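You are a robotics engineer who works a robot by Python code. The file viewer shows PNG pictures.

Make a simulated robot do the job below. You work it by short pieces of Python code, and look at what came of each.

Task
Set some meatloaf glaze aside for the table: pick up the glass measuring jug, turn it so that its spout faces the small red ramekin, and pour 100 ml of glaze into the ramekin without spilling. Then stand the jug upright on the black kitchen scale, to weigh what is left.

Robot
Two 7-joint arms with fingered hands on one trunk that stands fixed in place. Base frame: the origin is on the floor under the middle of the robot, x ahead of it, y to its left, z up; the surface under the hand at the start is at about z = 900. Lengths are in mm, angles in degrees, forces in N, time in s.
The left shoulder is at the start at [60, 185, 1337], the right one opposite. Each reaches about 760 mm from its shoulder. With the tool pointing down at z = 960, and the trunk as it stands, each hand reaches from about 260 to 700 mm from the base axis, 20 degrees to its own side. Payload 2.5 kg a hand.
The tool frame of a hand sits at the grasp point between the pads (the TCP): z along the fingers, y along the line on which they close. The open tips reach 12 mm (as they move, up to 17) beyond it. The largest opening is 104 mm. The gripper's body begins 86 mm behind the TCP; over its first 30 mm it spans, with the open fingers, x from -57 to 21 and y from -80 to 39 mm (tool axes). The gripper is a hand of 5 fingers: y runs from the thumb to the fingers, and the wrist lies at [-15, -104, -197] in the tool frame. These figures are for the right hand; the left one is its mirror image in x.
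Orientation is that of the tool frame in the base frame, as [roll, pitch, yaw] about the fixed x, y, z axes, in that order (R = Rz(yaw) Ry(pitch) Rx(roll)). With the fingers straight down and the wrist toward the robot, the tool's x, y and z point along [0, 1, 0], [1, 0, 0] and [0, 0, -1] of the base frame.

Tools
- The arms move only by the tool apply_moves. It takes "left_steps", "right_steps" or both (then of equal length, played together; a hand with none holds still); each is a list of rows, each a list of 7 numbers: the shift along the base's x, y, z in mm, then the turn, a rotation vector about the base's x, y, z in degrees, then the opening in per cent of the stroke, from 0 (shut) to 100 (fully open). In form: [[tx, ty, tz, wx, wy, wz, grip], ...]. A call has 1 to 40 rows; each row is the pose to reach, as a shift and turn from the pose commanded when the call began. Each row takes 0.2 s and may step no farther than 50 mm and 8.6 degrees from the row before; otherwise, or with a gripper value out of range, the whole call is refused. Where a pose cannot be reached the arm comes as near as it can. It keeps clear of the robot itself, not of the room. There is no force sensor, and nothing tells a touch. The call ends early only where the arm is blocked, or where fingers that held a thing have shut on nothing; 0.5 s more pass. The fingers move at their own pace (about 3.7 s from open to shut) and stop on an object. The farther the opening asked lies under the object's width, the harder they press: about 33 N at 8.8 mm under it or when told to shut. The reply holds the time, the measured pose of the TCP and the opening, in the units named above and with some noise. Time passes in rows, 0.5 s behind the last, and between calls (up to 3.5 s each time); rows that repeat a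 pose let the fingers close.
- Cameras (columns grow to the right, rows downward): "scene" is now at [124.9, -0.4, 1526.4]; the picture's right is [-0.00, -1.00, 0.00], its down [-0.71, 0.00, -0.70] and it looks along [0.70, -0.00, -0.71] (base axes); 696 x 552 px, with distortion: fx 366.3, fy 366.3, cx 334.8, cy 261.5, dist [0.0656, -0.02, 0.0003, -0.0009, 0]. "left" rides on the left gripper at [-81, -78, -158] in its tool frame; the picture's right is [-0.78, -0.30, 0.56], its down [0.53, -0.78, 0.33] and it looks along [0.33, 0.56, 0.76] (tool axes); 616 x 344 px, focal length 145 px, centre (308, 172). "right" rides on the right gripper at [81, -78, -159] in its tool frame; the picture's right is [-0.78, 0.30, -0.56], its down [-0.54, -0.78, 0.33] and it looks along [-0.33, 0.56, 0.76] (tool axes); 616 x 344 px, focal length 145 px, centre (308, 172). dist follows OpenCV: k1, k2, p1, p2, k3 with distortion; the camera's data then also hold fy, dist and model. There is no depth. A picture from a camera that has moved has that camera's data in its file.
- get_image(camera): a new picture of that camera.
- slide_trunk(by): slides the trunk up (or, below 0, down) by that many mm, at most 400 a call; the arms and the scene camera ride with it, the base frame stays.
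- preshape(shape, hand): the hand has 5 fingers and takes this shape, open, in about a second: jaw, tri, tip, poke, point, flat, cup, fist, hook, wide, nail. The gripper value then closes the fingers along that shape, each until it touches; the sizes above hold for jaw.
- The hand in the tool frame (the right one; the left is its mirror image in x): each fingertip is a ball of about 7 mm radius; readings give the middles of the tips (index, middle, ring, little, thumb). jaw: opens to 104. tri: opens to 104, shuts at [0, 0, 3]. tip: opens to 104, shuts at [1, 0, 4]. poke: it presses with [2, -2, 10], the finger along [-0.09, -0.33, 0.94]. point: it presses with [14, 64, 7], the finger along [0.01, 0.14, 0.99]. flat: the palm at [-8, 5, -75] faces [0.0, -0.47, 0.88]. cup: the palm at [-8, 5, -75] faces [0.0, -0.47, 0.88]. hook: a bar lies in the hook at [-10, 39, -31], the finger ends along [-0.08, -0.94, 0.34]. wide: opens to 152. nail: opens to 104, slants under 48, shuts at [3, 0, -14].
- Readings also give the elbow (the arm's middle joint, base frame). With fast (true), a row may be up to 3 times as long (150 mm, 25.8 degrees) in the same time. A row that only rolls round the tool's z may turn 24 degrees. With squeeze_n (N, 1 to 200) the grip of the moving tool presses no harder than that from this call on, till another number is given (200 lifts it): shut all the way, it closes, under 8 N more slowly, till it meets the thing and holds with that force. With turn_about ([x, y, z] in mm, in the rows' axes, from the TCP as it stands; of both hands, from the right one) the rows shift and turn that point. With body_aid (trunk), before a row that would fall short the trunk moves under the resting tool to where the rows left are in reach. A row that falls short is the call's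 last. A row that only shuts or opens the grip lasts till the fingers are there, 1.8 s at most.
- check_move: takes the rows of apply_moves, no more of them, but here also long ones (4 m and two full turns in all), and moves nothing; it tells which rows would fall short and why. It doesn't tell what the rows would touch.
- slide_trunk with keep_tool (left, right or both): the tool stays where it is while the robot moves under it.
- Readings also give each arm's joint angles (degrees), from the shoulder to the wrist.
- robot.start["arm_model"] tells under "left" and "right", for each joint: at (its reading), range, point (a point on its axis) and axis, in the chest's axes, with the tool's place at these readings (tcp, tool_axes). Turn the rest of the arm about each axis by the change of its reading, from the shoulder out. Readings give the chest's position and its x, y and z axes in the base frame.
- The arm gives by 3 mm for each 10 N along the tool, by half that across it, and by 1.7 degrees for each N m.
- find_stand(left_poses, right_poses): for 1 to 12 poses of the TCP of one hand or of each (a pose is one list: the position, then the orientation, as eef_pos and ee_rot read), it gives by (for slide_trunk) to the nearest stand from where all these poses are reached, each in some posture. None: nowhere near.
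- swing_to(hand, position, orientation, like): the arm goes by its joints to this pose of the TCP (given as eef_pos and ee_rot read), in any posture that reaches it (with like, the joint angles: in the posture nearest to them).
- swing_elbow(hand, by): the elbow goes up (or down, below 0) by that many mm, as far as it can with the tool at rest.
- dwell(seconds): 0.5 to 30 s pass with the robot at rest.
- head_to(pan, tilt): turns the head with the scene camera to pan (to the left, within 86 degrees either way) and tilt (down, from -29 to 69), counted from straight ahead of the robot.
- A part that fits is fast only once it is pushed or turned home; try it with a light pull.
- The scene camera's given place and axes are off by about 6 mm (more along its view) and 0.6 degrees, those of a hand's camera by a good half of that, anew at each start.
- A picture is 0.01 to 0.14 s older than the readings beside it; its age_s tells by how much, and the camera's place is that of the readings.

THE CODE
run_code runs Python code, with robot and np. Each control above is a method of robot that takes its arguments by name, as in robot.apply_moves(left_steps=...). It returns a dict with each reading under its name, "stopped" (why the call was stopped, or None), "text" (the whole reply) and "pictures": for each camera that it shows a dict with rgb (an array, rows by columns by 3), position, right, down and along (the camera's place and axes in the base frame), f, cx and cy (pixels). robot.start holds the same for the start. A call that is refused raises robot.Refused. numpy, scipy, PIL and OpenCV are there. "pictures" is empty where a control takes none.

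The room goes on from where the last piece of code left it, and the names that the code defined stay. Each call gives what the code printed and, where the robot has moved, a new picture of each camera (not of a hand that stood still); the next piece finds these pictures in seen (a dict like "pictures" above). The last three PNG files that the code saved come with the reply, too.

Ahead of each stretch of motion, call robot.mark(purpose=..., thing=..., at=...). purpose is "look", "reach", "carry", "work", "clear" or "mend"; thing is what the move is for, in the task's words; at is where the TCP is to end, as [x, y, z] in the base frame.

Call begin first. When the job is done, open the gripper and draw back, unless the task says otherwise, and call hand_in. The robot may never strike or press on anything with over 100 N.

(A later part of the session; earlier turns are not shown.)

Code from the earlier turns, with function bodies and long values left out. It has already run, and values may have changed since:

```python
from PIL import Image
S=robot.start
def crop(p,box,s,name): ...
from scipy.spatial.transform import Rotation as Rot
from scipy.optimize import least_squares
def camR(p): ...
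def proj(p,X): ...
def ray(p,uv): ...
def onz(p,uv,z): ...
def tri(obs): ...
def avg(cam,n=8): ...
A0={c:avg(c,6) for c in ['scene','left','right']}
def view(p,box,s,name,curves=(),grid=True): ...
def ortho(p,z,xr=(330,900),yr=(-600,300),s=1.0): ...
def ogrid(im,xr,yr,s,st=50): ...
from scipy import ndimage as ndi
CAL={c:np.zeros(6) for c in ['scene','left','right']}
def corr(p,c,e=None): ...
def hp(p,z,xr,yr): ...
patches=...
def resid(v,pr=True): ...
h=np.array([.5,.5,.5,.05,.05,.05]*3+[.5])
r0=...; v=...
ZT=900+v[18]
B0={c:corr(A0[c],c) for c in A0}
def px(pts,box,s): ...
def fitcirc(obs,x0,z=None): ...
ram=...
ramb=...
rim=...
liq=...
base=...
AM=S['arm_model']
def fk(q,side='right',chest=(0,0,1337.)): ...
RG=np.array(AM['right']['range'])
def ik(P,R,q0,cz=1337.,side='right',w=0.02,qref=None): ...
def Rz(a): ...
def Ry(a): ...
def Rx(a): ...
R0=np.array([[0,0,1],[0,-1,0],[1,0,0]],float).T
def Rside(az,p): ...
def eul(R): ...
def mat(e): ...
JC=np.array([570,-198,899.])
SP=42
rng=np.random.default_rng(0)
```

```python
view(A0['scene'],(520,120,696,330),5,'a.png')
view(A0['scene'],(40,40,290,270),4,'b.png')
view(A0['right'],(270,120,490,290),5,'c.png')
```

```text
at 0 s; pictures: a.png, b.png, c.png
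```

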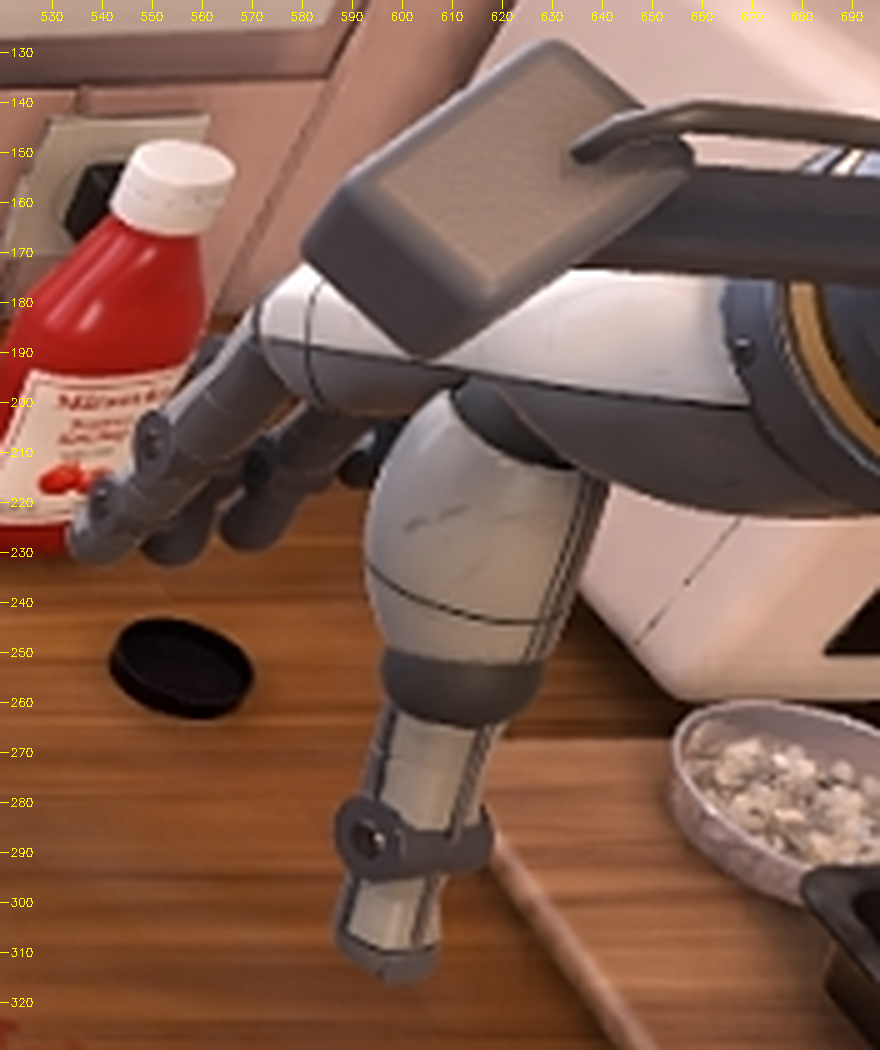

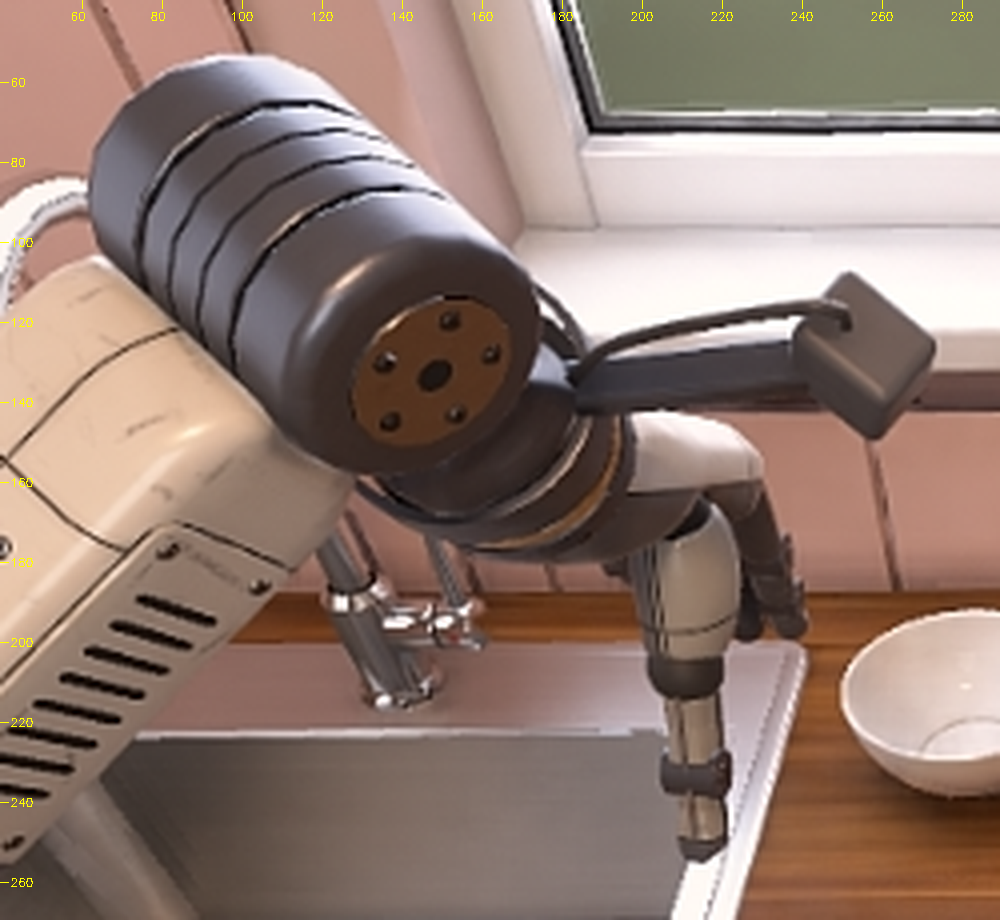

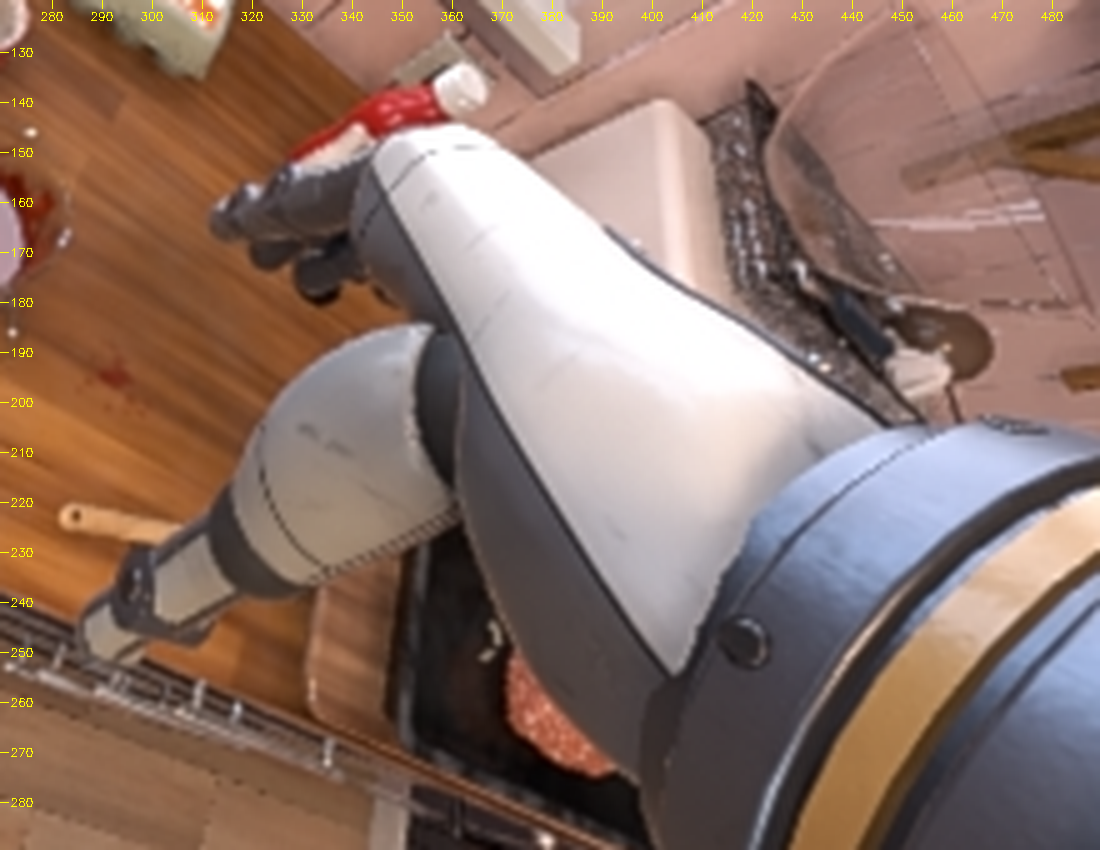

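```python
def totool(p,P,R,mirror=False):
    q=dict(p); q['position']=(p['position']-P)@R
    for k in ['right','down','along']: q[k]=p[k]@R
    if mirror:
        for k in ['position','right','down','along']: q[k]=q[k]*[-1,1,1]
    return q
PR,RR=np.array(S['right_eef_pos']),mat(S['right_ee_rot']); PL,RL=np.array(S['left_eef_pos']),mat(S['left_ee_rot'])
cs=totool(B0['scene'],PR,RR); cl=totool(B0['scene'],PL,RL,True); cr=totool(A0['right'],PR,RR); cr2=totool(B0['right'],PR,RR)
tips=np.array(S['right_fingertips'])
print((proj(cs,tips)-[520,120]+.5)*5,(proj(totool(A0['scene'],PR,RR),tips)-[520,120]+.5)*5,(proj(cl,tips)-[40,40]+.5)*4,(proj(cr,tips)-[270,120]+.5)*5,(proj(cr2,tips)-[270,120]+.5)*5,sep='\n')
F={'index tip':((97,538),(790,620),(228,222)),'index DIP':((110,505),(789,597),(250,207)),'index PIP':((165,445),(775,560),(288,195)),'index MCP':((300,335),(735,475),(400,200)),
'thumb tip':((388,950),(700,838),(110,635)),'thumb IP':((415,840),(697,772),(160,595)),'thumb MCP':((463,675),(686,668),(270,540)),'thumb base':((520,440),(680,530),(440,410)),'wrist ring':((850,350),(560,470),(930,640))}
for k,(a,b,c) in F.items():
    print(k,tri([(cs,px(a,(520,120),5)),(cl,px(b,(40,40),4)),(cr,px(c,(270,120),5))]))
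```

```text
[[ 77.5 537.1]
 [147.1 534.1]
 [226.2 524.2]
 [337.6 464. ]
 [352.4 919.1]]
[[ 90.6 550.9]
 [160.3 548.5]
 [239.8 539.3]
 [352.8 480.1]
 [367.6 939.5]]
[[784.9 627. ]
 [740.4 626.6]
 [693.6 620.7]
 [636.4 580.9]
 [699.1 835.3]]
[[220.9 225.9]
 [262.9 253.1]
 [307.9 279.5]
 [386.3 291.8]
 [ 99.3 642.6]]
[[212.1 213.1]
 [252.9 239.5]
 [296.3 264.9]
 [371.1 276.1]
 [ 95.  603.3]]
index tip (array([10.2, 49.5, -6.4]), [array([-1.4, -1.8]), array([-1.2, -0.3]), array([-1.2,  1.2])])
index DIP (array([ 11.8,  48.3, -17.6]), [array([-1.1, -2. ]), array([-1.6, -0.4]), array([-2. ,  1.2])])
index PIP (array([ 14.5,  36.9, -41.7]), [array([-1.5, -1. ]), array([-1.2, -1.1]), array([-1.5,  1.6])])
index MCP (array([ 18.9,   9.2, -87.7]), [array([ 0.1, -0.8]), array([0.4, 0.8]), array([0.5, 0.1])])
thumb tip (array([ -3.8, -59. ,   5.5]), [array([-5.1, -4.1]), array([-2.5,  1.2]), array([-1. ,  2.5])])
thumb IP (array([ -0.6, -51.6, -17.6]), [array([-6. , -3.2]), array([-2.4,  0.6]), array([-0.4,  3.1])])
thumb MCP (array([  2.9, -42.7, -52.4]), [array([-5.1, -3.2]), array([-2.3,  0.4]), array([-1. ,  3.1])])
thumb base (array([  9.8, -30.4, -94. ]), [array([-6.7, -1.8]), array([-1.7, -0.3]), array([1., 5.])])
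wrist ring (array([  -8.2,  -52.1, -128.5]), [array([-4.4, -4.9]), array([-2.4, -2.9]), array([-11.6,   9.9])])
at 0 s; pictures: none, as the robot has not moved
```

```python
def T4(R,p):
    T=np.eye(4);T[:3,:3]=R;T[:3,3]=p;return T
def jugT(c,az,tilt=0): return T4(Rz(az)@Ry(tilt),c)
def lipT(lip,az,tilt,L=np.array([70,0,92.])):
    R=Rz(az)@Ry(tilt); return T4(R,np.array(lip)-R@L)
def rowto(T,P,R,g): return list(T[:3,3]-P)+list(np.degrees(Rot.from_matrix(T[:3,:3]@R.T).as_rotvec()))+[g]
for al in [-60,-75,-88]:
    G=T4(Rside(al,9),[93,0,66])
    Tg=jugT(JC,SP)@G
    Tpre=Tg@T4(np.eye(3),[15,0,-60])
    seq=[Tpre,Tg,jugT(JC+[0,0,40],SP)@G,lipT([738,-160,1015],90,15)@G,lipT([738,-138,975],90,45)@G,lipT([738,-138,970],90,70)@G,jugT([640,-100,975],90)@G,jugT([605,133,915],90)@G]
    print(al,robot.find_stand(right_poses=[list(T[:3,3])+list(eul(T[:3,:3])) for T in seq])['text'])
    for dz in [-110,-160]:
        q=np.array(S['right_joint angles']); Tc=T4(RR,PR+[0,0,dz])
        for T in seq:
            rv=Rot.from_matrix(T[:3,:3]@Tc[:3,:3].T).as_rotvec(); em=0
            for s in np.linspace(0,1,11)[1:]:
                q,e=ik(Tc[:3,3]*(1-s)+T[:3,3]*s,Rot.from_rotvec(rv*s).as_matrix()@Tc[:3,:3],q,1337+dz); em=max(em,e)
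            Tc=T; pts=fk(q,chest=(0,0,1337+dz))[2]
            print('  ',dz,q,round(em,1),pts[3],pts[5])
        print(robot.check_move(right_steps=[rowto(T,PR+[0,0,dz],RR,25) for T in seq])['text'])
q=np.array(S['left_joint angles'])
for dz in range(0,-181,-30):
    q,e=ik(PL,RL,q,1337+dz,'left'); print(dz,q,round(e,1),fk(q,'left',(0,0,1337+dz))[2][3])
```

```text
147.    47.3  108.7 -164.    53.9   20.8] 170.3 [ 279.7 -319.7 1310. ] [ 392.5 -128.9 1172.6]
   -110 [ -66.   147.    53.   117.2 -164.    45.4   16.3] 294.0 [ 279.7 -318.6 1311.6] [ 356.6 -102.6 1187.3]
right hand would fall short: row 1, 2, 3, 4, 5, 6, 7, 8 (row 1: joint 1, 2 at its end (1 is at the shoulder); short by 118.0 mm and 57.0 degrees; no clear posture reaches the last pose from here; with body_aid the robot looks for a place from which the rows are in reach)
right fingertips at the last pose, as now bent (base frame): [[637.0, 177.0, 1096.0], [636.0, 176.0, 1079.0], [630.0, 172.0, 1063.0], [611.0, 163.0, 1051.0], [577.0, 278.0, 1090.0]]
   -160 [ -66.   147.    48.1  116.6 -144.4   91.6   33.8] 148.6 [ 279.7 -319.5 1260.2] [ 359.3 -115.2 1119.1]
   -160 [ -66.   147.    43.8  108.4 -146.    80.8   32.1] 163.5 [ 279.6 -320.4 1259. ] [ 392.6 -139.  1109.5]
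   -160 [ -66.   147.    48.   107.9 -146.    85.    28.9] 161.8 [ 279.7 -319.6 1260.2] [ 395.7 -128.4 1125.9]
   -160 [ -66.   147.    38.7   87.8 -164.    40.1    8.8] 141.2 [ 279.5 -321.5 1257.6] [ 465.3 -201.9 1119.2]
   -160 [ -66.   147.    38.4   89.4 -164.    42.3  -19.4] 145.5 [ 279.4 -321.6 1257.5] [ 460.  -198.7 1115.1]
   -160 [ -66.   147.    39.7   88.2 -164.    42.6  -44.3] 149.8 [ 279.5 -321.3 1257.9] [ 464.7 -197.9 1122. ]
   -160 [ -66.   147.    51.5  108.4 -164.    56.9   18.5] 141.2 [ 279.7 -318.9 1261.2] [ 394.1 -118.4 1139.8]
   -160 [ -66.   147.    56.4  117.  -164.    47.2   14.7] 273.8 [ 279.7 -318.1 1262.7] [ 357.   -95.3 1151.3]
right hand would fall short: row 1, 2, 3, 4, 5, 6, 7, 8 (row 1: joint 1, 2 at its end (1 is at the shoulder); short by 99.0 mm and 52.0 degrees; no clear posture reaches the last pose from here; it does with the tool turned by [4.0, 2.0, 30.0] degrees about the base axes; with body_aid the robot looks for a place from which the rows are in reach)
right fingertips at the last pose, as now bent (base frame): [[637.0, 177.0, 1146.0], [636.0, 176.0, 1129.0], [630.0, 172.0, 1113.0], [611.0, 163.0, 1101.0], [577.0, 278.0, 1140.0]]
-75 by: None
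   -110 [ -66.   147.    47.8  114.6 -134.4   89.8   38.4] 209.5 [ 279.7 -319.6 1310.1] [ 368.  -118.5 1169.4]
   -110 [ -66.   147.    42.9  107.7 -136.3   81.2   36.7] 216.7 [ 279.6 -320.6 1308.7] [ 395.4 -143.1 1156.7]
   -110 [ -66.   147.    46.6  107.3 -136.8   85.9   34. ] 215.0 [ 279.7 -319.8 1309.8] [ 397.9 -133.2 1171.2]
   -110 [ -66.   147.    35.1   93.3 -164.    49.7   15.9] 195.2 [ 279.3 -322.4 1306.7] [ 444.4 -199.2 1146.8]
   -110 [ -66.   147.    35.7   94.2 -164.    51.7  -12.5] 204.1 [ 279.3 -322.3 1306.8] [ 441.9 -195.2 1147.3]
   -110 [ -66.   147.    37.5   92.3 -164.    50.5  -38.2] 215.2 [ 279.4 -321.8 1307.3] [ 449.9 -193.9 1157.1]
   -110 [ -66.   147.    47.   111.6 -163.1   63.1   24.7] 205.4 [ 279.7 -319.8 1309.9] [ 380.4 -124.9 1168.8]
   -110 [ -66.   147.    53.9  118.9 -159.7   52.2   18.3] 320.7 [ 279.7 -318.5 1311.9] [ 349.1  -98.7 1189.9]
right hand would fall short: row 1, 2, 3, 4, 5, 6, 7, 8 (row 1: joint 1, 2 at its end (1 is at the shoulder); short by 141.0 mm and 71.0 degrees; no clear posture reaches the last pose from here; with body_aid the robot looks for a place from which the rows are in reach)
right fingertips at the last pose, as now bent (base frame): [[623.0, 171.0, 1096.0], [622.0, 169.0, 1079.0], [615.0, 167.0, 1063.0], [594.0, 164.0, 1051.0], [591.0, 283.0, 1090.0]]
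   -160 [ -66.   147.    52.8  114.3 -135.    96.    34.7] 191.4 [ 279.7 -318.7 1261.6] [ 369.3 -106.5 1139.2]
   -160 [ -66.   147.    47.6  107.2 -136.9   87.    33.2] 196.6 [ 279.7 -319.7 1260.1] [ 398.6 -130.8 1125.1]
   -160 [ -66.   147.    51.5  106.7 -137.7   91.5   30.1] 195.1 [ 279.7 -318.9 1261.2] [ 401.1 -121.5 1141.4]
   -160 [ -66.   147.    38.8   92.1 -164.    52.    13.2] 176.4 [ 279.5 -321.5 1257.7] [ 451.3 -190.1 1112. ]
   -160 [ -66.   147.    39.2   93.1 -164.    53.7  -15.1] 175.9 [ 279.5 -321.4 1257.8] [ 448.4 -186.6 1111.8]
   -160 [ -66.   147.    41.1   90.9 -164.    52.   -40.9] 187.6 [ 279.6 -321.  1258.3] [ 456.7 -186.1 1122.4]
   -160 [ -66.   147.    52.4  111.1 -161.2   66.6   20.4] 178.1 [ 279.7 -318.7 1261.5] [ 382.6 -111.9 1140.5]
   -160 [ -66.   147.    58.   118.6 -158.6   54.5   15.6] 302.3 [ 279.6 -317.8 1263.2] [ 349.3  -90.3 1156.4]
right hand would fall short: row 1, 2, 3, 4, 5, 6, 7, 8 (row 1: joint 1, 2 at its end (1 is at the shoulder); short by 124.0 mm and 67.0 degrees; no clear posture reaches the last pose from here; with body_aid the robot looks for a place from which the rows are in reach)
right fingertips at the last pose, as now bent (base frame): [[623.0, 171.0, 1146.0], [622.0, 169.0, 1129.0], [615.0, 167.0, 1113.0], [594.0, 164.0, 1101.0], [591.0, 283.0, 1140.0]]
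-88 by: None
   -110 [ -66.   147.    51.4  111.8 -125.7   92.8   40.5] 244.5 [ 279.7 -318.9 1311.2] [ 380.1 -113.4 1185.8]
   -110 [ -66.   147.    45.9  105.9 -127.7   85.7   39. ] 244.1 [ 279.7 -320.  1309.6] [ 403.5 -137.8 1170. ]
   -110 [ -66.   147.    49.5  105.5 -128.7   90.6   36.3] 242.1 [ 279.7 -319.3 1310.6] [ 405.6 -128.7 1184.7]
   -110 [ -66.   147.    34.8   96.  -164.    57.7   19.8] 224.3 [ 279.2 -322.5 1306.6] [ 434.9 -193.8 1141.6]
   -110 [ -66.   147.    35.8   96.7 -164.    60.2   -8. ] 232.0 [ 279.3 -322.2 1306.9] [ 433.  -188.5 1144.1]
   -110 [ -66.   147.    38.2   94.5 -164.    58.6  -33.7] 248.9 [ 279.4 -321.7 1307.5] [ 442.6 -186.1 1155.8]
   -110 [ -66.   147.    49.9  112.7 -155.9   70.2   24. ] 238.1 [ 279.7 -319.2 1310.7] [ 376.1 -115.6 1179.2]
   -110 [ -66.   147.    55.7  119.9 -153.9   57.9   19.6] 346.5 [ 279.7 -318.2 1312.5] [ 344.6  -94.  1196. ]
right hand would fall short: row 1, 2, 3, 4, 5, 6, 7, 8 (row 1: joint 1, 2 at its end (1 is at the shoulder); short by 161.0 mm and 82.0 degrees; no clear posture reaches the last pose from here; with body_aid the robot looks for a place from which the rows are in reach)
right fingertips at the last pose, as now bent (base frame): [[610.0, 168.0, 1096.0], [608.0, 167.0, 1079.0], [602.0, 166.0, 1063.0], [581.0, 168.0, 1051.0], [604.0, 285.0, 1090.0]]
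   -160 [ -66.   147.    56.1  111.4 -127.1   99.1   36.9] 228.5 [ 279.7 -318.1 1262.6] [ 380.8 -102.9 1155.4]
   -160 [ -66.   147.    50.4  105.4 -129.    91.8   35.6] 227.9 [ 279.7 -319.1 1260.9] [ 406.1 -126.5 1138.6]
   -160 [ -66.   147.    54.2  104.9 -130.5   96.5   32.4] 224.2 [ 279.7 -318.4 1262. ] [ 408.  -118.3 1154.7]
   -160 [ -66.   147.    38.7   94.9 -164.    60.6   16.6] 207.3 [ 279.5 -321.6 1257.6] [ 441.6 -183.7 1106.9]
   -160 [ -66.   147.    39.4   95.7 -164.    62.7  -10.7] 205.0 [ 279.5 -321.4 1257.8] [ 439.2 -179.2 1108.6]
   -160 [ -66.   147.    41.8   93.3 -164.    60.3  -36.6] 222.9 [ 279.6 -320.8 1258.5] [ 449.1 -177.8 1121.3]
   -160 [ -66.   147.    55.2  112.2 -154.9   74.1   19.9] 212.2 [ 279.7 -318.3 1262.3] [ 377.7 -103.9 1150.7]
   -160 [ -66.   147.    59.7  119.6 -153.3   60.5   16.8] 329.5 [ 279.6 -317.5 1263.7] [ 344.2  -86.1 1162.3]
right hand would fall short: row 1, 2, 3, 4, 5, 6, 7, 8 (row 1: joint 1, 2 at its end (1 is at the shoulder); short by 144.0 mm and 79.0 degrees; no clear posture reaches the last pose from here; with body_aid the robot looks for a place from which the rows are in reach)
right fingertips at the last pose, as now bent (base frame): [[610.0, 168.0, 1146.0], [608.0, 167.0, 1129.0], [602.0, 166.0, 1113.0], [581.0, 168.0, 1101.0], [604.0, 285.0, 1140.0]]
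0 [ 69.1  37.4 -48.4  99.6  47.9 -94.6  43.6] 0.0 [ 273.5  337.3 1269.7]
-30 [ 74.9  37.2 -49.7  97.9  51.5 -96.8  43.6] 0.0 [ 279.8  336.3 1261. ]
-60 [ 81.7  37.3 -52.7  95.3  55.9 -97.8  43.8] 0.0 [ 283.8  336.1 1256.6]
-90 [ 88.9  37.2 -56.4  92.1  60.6 -98.2  43.8] 0.0 [ 285.3  335.1 1253.9]
-120 [ 96.2  36.7 -60.4  88.   65.1 -98.3  43.2] 0.0 [ 284.6  332.3 1251.3]
-150 [103.2  35.5 -64.5  83.2  69.4 -98.2  41.9] 0.0 [ 282.2  327.2 1248.1]
-180 [109.9  33.8 -68.5  77.5  73.5 -98.1  39.9] 0.0 [ 278.3  319.6 1244. ]
at 0 s; pictures: scene
```

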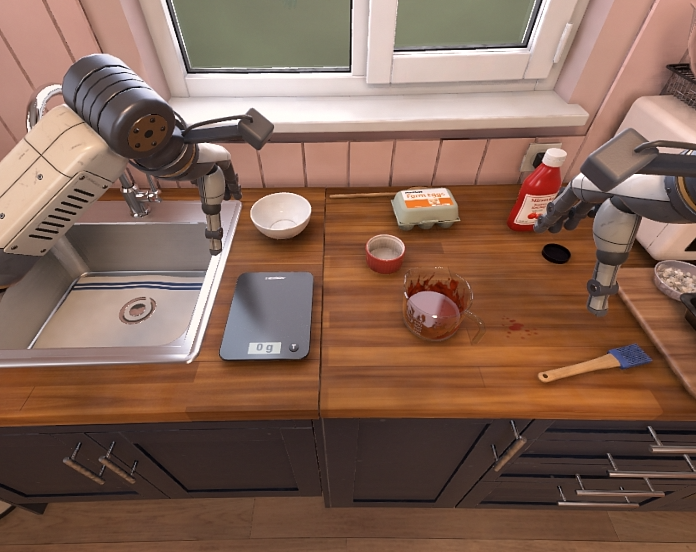

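```python
for al in [-60,-75,-88]:
    G=T4(Rside(al,9),[-93,0,66])
    Tg=jugT(JC,SP)@G
    Tpre=Tg@T4(np.eye(3),[15,0,-60])
    seq=[Tpre,Tg,jugT(JC+[0,0,40],SP)@G,lipT([738,-160,1015],90,15)@G,lipT([738,-138,975],90,45)@G,lipT([738,-138,970],90,70)@G,jugT([640,-100,975],90)@G,jugT([605,133,915],90)@G]
    print(al,robot.find_stand(right_poses=[list(T[:3,3])+list(eul(T[:3,:3])) for T in seq])['text'])
    print([robot.find_stand(right_poses=[list(T[:3,3])+list(eul(T[:3,:3]))])['text'] for T in seq])
    for dz,q0 in [(-130,[30,0,-30,90,110,100,-10]),(-130,[30,0,-30,90,-70,-100,165]),(-130,[60,40,-90,90,20,-100,-160])]:
        q=np.array(q0,float); Tc=seq[0]
        for T in seq:
            rv=Rot.from_matrix(T[:3,:3]@Tc[:3,:3].T).as_rotvec(); em=0
            for s in np.linspace(0,1,5)[1:]:
                q,e=ik(Tc[:3,3]*(1-s)+T[:3,3]*s,Rot.from_rotvec(rv*s).as_matrix()@Tc[:3,:3],q,1337+dz); em=max(em,e)
            Tc=T; pts=fk(q,chest=(0,0,1337+dz))[2]
            print('  ',dz,q,round(em,1),pts[3],pts[5])
        print()
```

```text
-60 by: -400.0
['by: 0.0', 'by: -100.0', 'by: -100.0', 'by: -300.0', 'by: -200.0', 'by: -200.0', 'by: -100.0', 'by: -400.0']
   -130 [  2.5  12.7 -33.4 113.6 108.5  95.1 -23.3] 0.0 [  88.5 -233.4  942.1] [ 291.5  -82.4 1005.2]
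   -130 [  9.9  12.  -30.   99.2 113.3  88.6 -17.2] 0.0 [ 122.9 -231.6  947.8] [ 345.7 -100.   981. ]
   -130 [ 12.   12.1 -29.  105.9 114.6  91.  -25.4] 0.0 [ 132.2 -232.1  950.3] [ 345.7 -100.  1021. ]
   -130 [ 53.1  32.9 -41.3  46.8 148.6  10.8 -27.5] 0.0 [ 256.  -320.7 1078.6] [ 515.1 -327.9 1049.6]
   -130 [ 61.3  36.8 -61.1  61.  151.3  29.2 -45.6] 0.0 [ 263.5 -332.7 1106.6] [ 515.1 -266.1 1088.9]
   -130 [ 63.5  31.9 -58.6  67.7 153.4  37.4 -78.5] 0.0 [ 277.9 -313.  1109.8] [ 515.1 -205.9 1127.4]
   -130 [ 29.   31.7 -31.4  95.  158.7  42.7 -34.9] 0.0 [ 188.8 -318.  1009.5] [ 417.1 -201.1 1057. ]
   -130 [ 28.7  -3.3 -47.4  76.3 123.2  56.7 -20.4] 0.0 [ 201.  -154.9  977.8] [382.1  31.8 997. ]

   -130 [ -0.5   7.7 -28.8 113.6 -75.3 -89.2 155. ] 0.0 [  75.  -211.5  938. ] [ 291.5  -82.5 1005.2]
   -130 [  4.4  -0.6 -17.1  99.2 -77.8 -75.  158.4] 0.0 [  99.7 -176.4  939.3] [ 345.6 -100.1  981. ]
   -130 [  5.7  -3.1 -15.4 105.9 -77.1 -74.8 149.1] 0.0 [ 106.  -164.9  940.9] [ 345.6 -100.1 1021. ]
   -130 [ 50.6  30.  -31.3  46.8 -20.4  -9.1 132.7] 0.0 [ 255.5 -311.  1068.4] [ 515.1 -328.  1049.7]
   -130 [ 53.4  31.6 -41.9  61.  -28.1 -24.9 117.4] 0.0 [ 259.1 -314.9 1077.5] [ 515.1 -266.2 1089. ]
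   -130 [ 60.9  30.4 -53.2  67.7 -27.2 -36.1  97.4] 0.0 [ 276.5 -307.8 1100.4] [ 515.1 -206.  1127.5]
   -130 [ 27.   28.6 -27.   95.  -20.7 -41.3 140. ] 0.0 [ 185.3 -306.4 1000. ] [ 417.1 -201.2 1057. ]
   -130 [ 25.9  -6.1 -42.3  76.4 -60.4 -53.1 156.9] 0.0 [ 189.9 -142.9  973.2] [382.1  31.7 997. ]

   -130 [  98.4   11.3 -147.   113.4   53.2 -115.  -106.3] 13.1 [ 326.5 -227.1 1229.4] [ 300.2  -78.7 1016.6]
   -130 [  87.8   19.8 -140.1   99.2   33.9 -114.6 -121.4] 7.5 [ 317.6 -264.4 1181.6] [ 345.7 -100.   981.1]
   -130 [  96.2   20.3 -141.6  105.9   38.6 -115.  -121.6] 0.0 [ 317.7 -267.2 1219.3] [ 345.7 -100.  1021.1]
   -130 [  85.3   35.7 -127.4   46.9  -33.5  -29.  -135.3] 0.0 [ 286.9 -329.5 1176. ] [ 515.1 -327.9 1049.7]
   -130 [  98.9   30.2 -142.    61.   -14.5  -42.6 -172. ] 0.0 [ 299.2 -310.  1228.6] [ 515.1 -266.1 1089. ]
   -130 [ 100.2   24.4 -147.    52.7  -30.6  -39.5 -172. ] 53.6 [ 309.4 -286.7 1234.8] [ 536.9 -261.9 1109.8]
   -130 [  93.7   42.4 -127.9   95.   -13.   -60.9 -148.6] 29.8 [ 270.5 -355.2 1208.1] [ 417.1 -201.2 1057.1]
   -130 [  78.1    2.  -121.2   76.4   -1.3  -83.3 -152.7] 0.0 [ 322.5 -177.4 1140.9] [382.1  31.8 997.1]

-75 by: -400.0
['by: -100.0', 'by: -200.0', 'by: -100.0', 'by: -300.0', 'by: -300.0', 'by: -200.0', 'by: -100.0', 'by: -400.0']
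   -130 [  8.4  -6.5 -25.9  97.3  92.8  98.1 -22.4] 0.0 [ 116.7 -145.8  945.2] [ 344.7  -34.3 1005.2]
   -130 [ 16.   -3.1 -21.8  84.4  99.8  94.  -15.5] 0.0 [ 152.2 -163.   953.4] [392.4 -65.3 981. ]
   -130 [ 17.6  -3.3 -21.7  91.2  99.5  95.3 -23.8] 0.0 [ 159.1 -162.2  956.1] [ 392.4  -65.3 1021. ]
   -130 [ 47.   20.  -21.4  48.7 125.   25.4 -25.3] 0.0 [ 260.  -270.5 1045.8] [ 520.6 -271.9 1034.6]
   -130 [ 48.   19.6 -30.6  54.8 111.9  33.  -38.1] 0.0 [ 263.  -265.9 1047.1] [ 520.6 -225.1 1047.9]
   -130 [ 50.9  18.8 -37.2  59.7 108.1  35.3 -58. ] 0.0 [ 271.3 -260.7 1055.6] [ 520.6 -186.1 1072.9]
   -130 [ 24.7   9.2 -18.1  92.8 138.1  51.4 -43.1] 0.0 [ 189.  -221.9  971.8] [ 422.6 -143.2 1057. ]
   -130 [ 35.3 -12.7 -52.2  61.3 118.6  74.4 -10.6] 0.0 [ 220.  -110.  1001.9] [387.6  89.8 997. ]

   -130 [  8.3  -6.6 -25.8  97.4 -87.3 -97.9 157.6] 0.0 [ 116.4 -145.3  945.2] [ 344.6  -34.3 1005.2]
   -130 [ 15.5  -4.5 -20.1  84.5 -81.9 -92.4 164.2] 0.0 [ 149.8 -157.   953.1] [392.3 -65.3 981.1]
   -130 [ 17.3  -4.  -20.9  91.3 -81.2 -94.5 156.1] 0.0 [ 157.9 -159.2  955.9] [ 392.3  -65.3 1021. ]
   -130 [ 46.5  18.8 -18.4  48.7 -56.2 -24.2 152.8] 0.0 [ 259.9 -266.2 1043.5] [ 520.5 -272.  1034.7]
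   -130 [ 47.3  18.4 -27.7  54.9 -70.  -31.7 140.9] 0.0 [ 262.3 -261.4 1044.1] [ 520.5 -225.2 1048. ]
   -130 [ 50.   17.7 -34.2  59.7 -73.8 -33.8 121.1] 0.0 [ 270.2 -256.2 1051.9] [ 520.5 -186.1 1073. ]
   -130 [ 24.    6.9 -15.6  92.8 -42.6 -49.7 134.5] 0.0 [ 186.8 -212.1  969.3] [ 422.5 -143.3 1057. ]
   -130 [ 31.8 -15.7 -45.3  61.4 -68.4 -70.2 167.2] 0.0 [206.8 -98.3 996.7] [387.5  89.7 997.1]

   -130 [  97.1    0.5 -147.    97.4   72.6 -114.  -105.7] 0.0 [ 330.1 -176.3 1223.5] [ 344.7  -34.3 1005.3]
   -130 [  88.5    9.2 -141.6   84.5   55.2 -113.6 -118.8] 0.0 [ 328.  -215.8 1184.1] [392.4 -65.3 981.1]
   -130 [  96.2   10.3 -141.9   91.3   58.9 -114.6 -119.3] 0.0 [ 328.  -220.9 1220.2] [ 392.4  -65.3 1021.1]
   -130 [  84.3   29.5 -128.5   48.7   -9.3  -46.8 -152. ] 0.0 [ 300.3 -304.3 1170.6] [ 520.5 -271.9 1034.7]
   -130 [  91.9   22.5 -141.8   54.9   -7.3  -60.9 -172. ] 0.0 [ 314.6 -276.8 1199.5] [ 520.5 -225.1 1048. ]
   -130 [  87.8   16.4 -147.    40.   -23.5  -59.4 -172. ] 51.8 [ 321.3 -250.6 1180. ] [ 543. -231. 1044.]
   -130 [  93.4   32.  -127.5   92.8    2.5  -79.1 -150.3] 26.3 [ 297.6 -314.8 1208.6] [ 422.6 -143.2 1057.1]
   -130 [  74.8   -9.7 -119.3   61.3    8.8  -92.9 -154.4] 0.0 [ 311.4 -122.2 1128.5] [387.5  89.8 997.1]

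-88 by: None
['by: -200.0', 'by: -300.0', 'by: -200.0', 'by: -300.0', 'by: -300.0', 'by: -300.0', 'by: -200.0', 'by: -500.0']
   -130 [ 18.9 -15.7 -19.7  79.1  86.1 106.7 -16.2] 0.0 [ 161.5 -105.3  969. ] [ 399.5   -5.  1005.2]
   -130 [ 25.7 -11.  -15.3  67.6  93.3 102.1  -9.2] 0.0 [ 191.7 -128.5  977.3] [439.  -45.9 981. ]
   -130 [ 26.4 -11.3 -15.5  75.1  91.5 102.8 -17.8] 0.0 [ 194.7 -127.   979.4] [ 439.   -45.9 1021. ]
   -130 [ 51.2  12.  -21.6  38.6 107.7  39.8 -10.7] 0.0 [ 278.7 -233.8 1055.1] [ 537.3 -225.9 1022.3]
   -130 [ 52.9  11.3 -34.   37.4  91.3  48.  -15.8] 0.0 [ 282.8 -226.7 1059. ] [ 537.3 -191.4 1014.3]
   -130 [ 54.3  11.9 -41.2  41.4  82.5  49.2 -29.8] 0.0 [ 285.6 -227.9 1063.5] [ 537.3 -169.8 1028.2]
   -130 [ 28.1  -0.9 -17.8  85.1 120.4  60.9 -35.6] 0.0 [ 203.8 -174.6  977.8] [ 439.4  -95.5 1057. ]
   -130 [ 48.8 -23.  -64.1  36.2 131.9  88.7   3.6] 0.1 [ 247.4  -62.9 1054.5] [404.3 137.4 997. ]

   -130 [  19.   -15.4  -20.1   79.2  -93.4 -107.1  163.7] 0.0 [ 162.1 -106.7  968.8] [ 399.4   -5.  1005.2]
   -130 [  25.5  -11.3  -14.8   67.7  -87.2 -101.7  170.7] 0.0 [ 191.2 -127.2  977.3] [438.9 -45.9 981.1]
   -130 [  26.4  -11.4  -15.3   75.2  -88.7 -102.6  162.2] 0.0 [ 194.4 -126.5  979.4] [ 438.9  -45.9 1021. ]
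   -130 [ 50.2   8.7 -11.3  38.7 -81.2 -36.3 167.9] 0.1 [ 278.  -221.9 1050.8] [ 537.3 -226.  1022.4]
   -130 [ 51.6   9.3 -26.7  37.5 -95.8 -45.5 164.2] 0.0 [ 281.1 -219.5 1054.7] [ 537.3 -191.4 1014.4]
   -130 [  53.3   10.8  -36.9   41.5 -101.8  -47.6  150.4] 0.0 [ 284.1 -223.7 1060.1] [ 537.3 -169.8 1028.3]
   -130 [ 27.3  -3.6 -14.6  85.1 -61.9 -58.3 142.7] 0.0 [ 200.5 -162.9  976.6] [ 439.3  -95.6 1057. ]
   -130 [ 38.5 -23.  -45.6  48.  -68.2 -82.4 172. ] 12.9 [ 222.2  -66.3 1025.6] [ 397.7  125.7 1007.1]

   -130 [  94.4   -5.3 -146.7   79.2   84.  -115.  -112.3] 0.0 [ 328.3 -149.  1210.7] [ 399.5   -5.  1005.3]
   -130 [  85.6    3.1 -140.8   67.6   66.3 -114.9 -122.9] 0.0 [ 328.3 -186.8 1170.6] [439.  -45.9 981.1]
   -130 [  94.2    3.3 -143.1   75.2   72.  -115.  -122.2] 0.0 [ 330.7 -188.6 1210.6] [ 439.   -45.9 1021.1]
   -130 [  81.    19.4 -130.3   38.7    4.8  -57.5 -156.6] 0.0 [ 314.6 -260.2 1153.6] [ 537.3 -225.9 1022.4]
   -130 [  81.8   13.1 -138.9   37.5   -2.9  -69.4 -172. ] 0.0 [ 321.1 -233.2 1154.1] [ 537.3 -191.4 1014.3]
   -130 [  68.7    1.9 -147.     2.   -17.4  -58.3 -172. ] 33.2 [ 305.7 -183.3 1093.2] [ 551.4 -198.  1007.2]
   -130 [  67.1  -15.8 -124.1    2.    18.   -68.9 -160. ] 90.2 [ 290.8  -95.6 1097.2] [ 526.3  -33.2 1004.3]
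   -130 [  68.5  -23.  -116.1   36.2   12.1  -94.6 -158.5] 0.1 [ 281.5  -62.9 1110.4] [404.3 137.3 997.1]
at 0 s; pictures: scene
```

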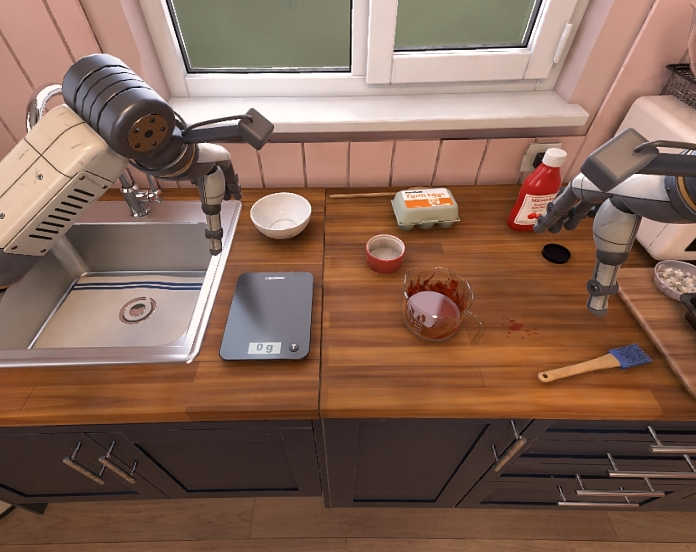

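```python
q0=np.array(S['right_joint angles'])
for al in [-65,-75]:
    G=T4(Rside(al,9),[-93,0,66])
    Tg=jugT(JC,SP)@G
    Tpre=Tg@T4(np.eye(3),[50,0,-70])
    seq=[Tpre,Tg,jugT(JC+[0,0,40],SP)@G,lipT([738,-160,1015],90,15)@G,lipT([738,-138,975],90,45)@G,lipT([738,-138,970],90,70)@G,jugT([640,-100,975],100)@G,jugT([605,133,915],120)@G]
    print(al,[robot.find_stand(right_poses=[list(T[:3,3])+list(eul(T[:3,:3]))])['text'] for T in seq])
    for dz in [-150,-200]:
        print(dz,robot.check_move(right_steps=[rowto(T,PR+[0,0,dz],RR,25) for T in seq])['text'])
        print(dz,robot.check_move(right_steps=[rowto(T,PR+[0,0,dz],RR,25) for T in seq[:2]])['text'].split('\n')[0])
    q1,e=ik(Tpre[:3,3],Tpre[:3,:3],[10,5,-30,100,100,98,-22],1337-170)
    for s in np.linspace(0,1,11):
        p,r,pts,_=fk(q0*(1-s)+q1*s,chest=(0,0,1337-170)); print(round(s,1),p,pts[3],pts[5],r[:,2])
    print(q1)
```

```text
-65 ['by: 0.0', 'by: -100.0', 'by: -100.0', 'by: -300.0', 'by: -200.0', 'by: -200.0', 'by: -100.0', 'by: -300.0']
-150 right hand would fall short: row 1, 2, 3, 4, 5, 6, 7, 8 (row 1: joint 4 at its end (1 is at the shoulder); short by 56.0 mm and 98.0 degrees; another posture of the arm reaches the last pose; with body_aid the robot looks for a place from which the rows are in reach)
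right fingertips at the last pose, as now bent (base frame): [[700.0, 22.0, 1136.0], [700.0, 20.0, 1119.0], [697.0, 15.0, 1103.0], [683.0, -2.0, 1091.0], [604.0, 88.0, 1130.0]]
-150 right hand would fall short: row 1, 2 (row 1: joint 4 at its end (1 is at the shoulder); short by 56.0 mm and 98.0 degrees; another posture of the arm reaches the last pose; with body_aid the robot looks for a place from which the rows are in reach)
-200 right hand would fall short: row 1, 2, 3, 4, 5, 6, 7, 8 (row 1: joint 4 at its end (1 is at the shoulder); short by 32.0 mm and 98.0 degrees; another posture of the arm reaches the last pose; with body_aid the robot looks for a place from which the rows are in reach)
right fingertips at the last pose, as now bent (base frame): [[700.0, 22.0, 1186.0], [700.0, 20.0, 1169.0], [697.0, 15.0, 1153.0], [683.0, -2.0, 1141.0], [604.0, 88.0, 1180.0]]
-200 right hand would fall short: row 1, 2 (row 1: joint 4 at its end (1 is at the shoulder); short by 32.0 mm and 98.0 degrees; another posture of the arm reaches the last pose; with body_aid the robot looks for a place from which the rows are in reach)
0.0 [ 404.9 -252.2 1066.1] [  93.9 -424.3 1289.1] [ 300.7 -267.4 1263.4] [-0.  0. -1.]
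0.1 [ 351.3 -204.2 1036. ] [  86.2 -444.9 1238.2] [ 301.7 -298.1 1232.9] [-0.3  0.5 -0.8]
0.2 [ 304.9 -147.1 1050.4] [  80.9 -454.4 1183.9] [ 302.5 -317.3 1195.4] [-0.4  0.8 -0.4]
0.3 [ 271.4 -108.3 1102.5] [  78.4 -452.4 1128.7] [ 303.6 -323.5 1154.3] [-0.4  0.9  0.2]
0.4 [ 254.1 -106.3 1171.8] [  78.7 -438.9 1074.9] [ 305.5 -315.9 1113.1] [-0.3  0.7  0.7]
0.5 [ 254.8 -143.8 1231.6] [  81.7 -414.6 1025.1] [ 307.9 -294.9 1075.6] [-0.1  0.3  1. ]
0.6 [ 273.6 -207.5 1258.9] [  87.  -380.4  981.5] [ 310.4 -261.9 1045.1] [ 0.1 -0.2  1. ]
0.7 [ 308.7 -272.7 1241.7] [  93.9 -337.9  946.1] [ 312.4 -218.9 1024.6] [ 0.3 -0.5  0.8]
0.8 [ 355.1 -311.5 1183.7] [ 101.8 -288.8  920.5] [ 312.7 -169.1 1016.5] [ 0.6 -0.7  0.5]
0.9 [ 404.2 -302.  1102.8] [ 109.6 -235.4  905.6] [ 310.2 -115.9 1021.9] [ 0.8 -0.6  0.1]
1.0 [ 444.4 -236.3 1025.3] [ 116.5 -179.8  902.3] [ 303.8  -63.1 1041.3] [ 0.9 -0.4 -0.2]
[  8.4   1.  -29.2 119.9 100.2  96.5 -41.6]
-75 ['by: -100.0', 'by: -200.0', 'by: -100.0', 'by: -300.0', 'by: -300.0', 'by: -200.0', 'by: -100.0', 'by: -400.0']
-150 right hand would fall short: row 1, 2, 3, 4, 5, 6, 7, 8 (row 1: joint 4 at its end (1 is at the shoulder); short by 61.0 mm and 106.0 degrees; another posture of the arm reaches the last pose; with body_aid the robot looks for a place from which the rows are in reach)
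right fingertips at the last pose, as now bent (base frame): [[694.0, 14.0, 1136.0], [694.0, 12.0, 1119.0], [689.0, 7.0, 1103.0], [673.0, -6.0, 1091.0], [610.0, 95.0, 1130.0]]
-150 right hand would fall short: row 1, 2 (row 1: joint 4 at its end (1 is at the shoulder); short by 61.0 mm and 106.0 degrees; another posture of the arm reaches the last pose; with body_aid the robot looks for a place from which the rows are in reach)
-200 right hand would fall short: row 1, 2, 3, 4, 5, 6, 7, 8 (row 1: joint 4 at its end (1 is at the shoulder); short by 38.0 mm and 105.0 degrees; another posture of the arm reaches the last pose; with body_aid the robot looks for a place from which the rows are in reach)
right fingertips at the last pose, as now bent (base frame): [[694.0, 14.0, 1186.0], [694.0, 12.0, 1169.0], [689.0, 7.0, 1153.0], [673.0, -6.0, 1141.0], [610.0, 95.0, 1180.0]]
-200 right hand would fall short: row 1, 2 (row 1: joint 4 at its end (1 is at the shoulder); short by 38.0 mm and 105.0 degrees; another posture of the arm reaches the last pose; with body_aid the robot looks for a place from which the rows are in reach)
0.0 [ 404.9 -252.2 1066.1] [  93.9 -424.3 1289.1] [ 300.7 -267.4 1263.4] [-0.  0. -1.]
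0.1 [ 359.4 -210.5 1040.1] [  85.2 -446.  1234.6] [ 303.7 -303.6 1235.7] [-0.2  0.5 -0.8]
0.2 [ 320.8 -157.9 1053.7] [  80.2 -454.8 1176.3] [ 306.9 -327.9 1198.4] [-0.4  0.8 -0.4]
0.3 [ 292.6 -121.2 1101.9] [  79.4 -450.5 1117.3] [ 311.4 -337.6 1155.1] [-0.4  0.9  0.2]
0.4 [ 276.8 -118.7 1166.2] [  82.7 -433.  1060.8] [ 317.7 -331.3 1110.3] [-0.3  0.7  0.6]
0.5 [ 274.9 -153.5 1221.5] [  89.6 -403.4 1009.7] [ 325.4 -308.6 1068.5] [-0.2  0.3  0.9]
0.6 [ 288.6 -213.2 1245.9] [  99.5 -363.   966.9] [ 333.8 -270.8 1034.6] [ 0.  -0.2  1. ]
0.7 [ 318.1 -273.7 1228.3] [ 111.  -313.9  934.4] [ 341.6 -220.2 1012.4] [ 0.2 -0.5  0.8]
0.8 [ 360.4 -308.  1172.7] [ 122.8 -258.5  914.1] [ 346.7 -160.5 1005.2] [ 0.5 -0.7  0.5]
0.9 [ 408.1 -295.  1096.6] [ 133.5 -199.5  906.8] [ 347.2  -96.1 1014.7] [ 0.7 -0.7  0.1]
1.0 [ 449.5 -226.8 1025.3] [ 141.4 -139.8  912.8] [ 341.   -31.9 1041.3] [ 0.8 -0.5 -0.2]
[ 14.   -7.7 -27.6 108.   90.9 101.2 -38.7]
at 0 s; pictures: scene
```

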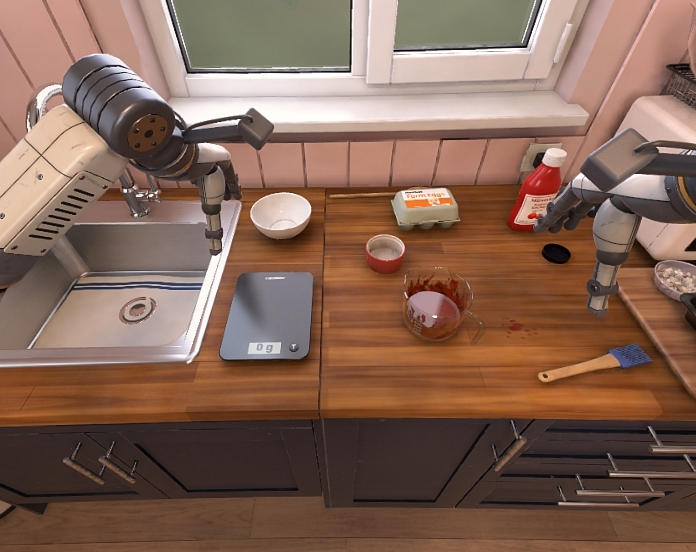

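```python
robot.mark(purpose='reach',thing='glass measuring jug',at=[502,-261,965])
r=robot.slide_trunk(by=-180,keep_tool='left'); print(r['text']); S1=r
A1={c:avg(c,8) for c in ['scene','left','right']}
for c in A1: print(A1[c]['position'],proj(A1[c],[[503,-260,960],[570,-198,950],[738,-120,930]]))
def vat(p,X,hw,hh,s,name,curves=()):
    u,v=np.round(proj(p,X)[0]).astype(int); box=(int(u-hw),int(v-hh),int(u+hw),int(v+hh)); view(p,box,s,name,curves); print(name,box,s); return box
vat(A1['scene'],[550,-215,950],65,55,9,'a.png'); vat(A1['right'],[550,-215,950],50,52,10,'b.png'); Image.fromarray(A1['scene']['rgb']).save('c.png')
```

```text
time: 3.2
left_eef_pos: [530.8, 153.6, 1200.7]
left_ee_rot: [180.0, 0.0, 90.0]
left_width: 103.5
left_shape: jaw
left_fingertips: [[-6.1, 57.6, 2.7], [10.5, 58.1, 4.5], [27.8, 60.0, 0.1], [42.8, 57.1, -19.2], [0.6, -59.1, 1.7]]
left_joint angles: [97.4, 26.3, -45.0, 77.4, 55.3, -110.7, 33.9]
left_elbow: [302.3, 292.2, 1203.4]
right_eef_pos: [404.9, -251.9, 1057.7]
right_ee_rot: [-179.9, 0.0, 90.0]
right_width: 103.7
right_shape: jaw
right_fingertips: [[6.6, 57.6, 2.7], [-10.9, 59.6, 3.8], [-27.7, 59.0, 0.6], [-43.4, 57.1, -18.5], [-0.2, -58.9, 2.1]]
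right_joint angles: [-6.8, 116.3, 18.3, 127.1, -91.3, 56.2, -128.4]
right_elbow: [92.7, -422.9, 1280.9]
trunk travel left (down, up): [-552.0, 388.0]
chest position: [-0.3, -0.2, 1158.1]
chest axes: [[1.0, 0.0, 0.0], [0.0, 1.0, 0.0], [0.0, 0.0, 1.0]]
head pan, tilt: [-0.3, 45.6]
[ 124.9   -0.4 1347. ] [[511.3 261.5]
 [455.8 236.3]
 [393.8 187.4]]
[ 453.1   71.2 1358.9] [[613.  117.1]
 [511.5 121.9]
 [412.2 109.8]]
[ 328.5 -171.2 1216.2] [[298.1 170.6]
 [284.6 136.4]
 [281.7  87.2]]
a.png (405, 190, 535, 300) 9
b.png (237, 94, 337, 198) 10
at 3 s; pictures: scene, right, a.png, b.png, c.png
```

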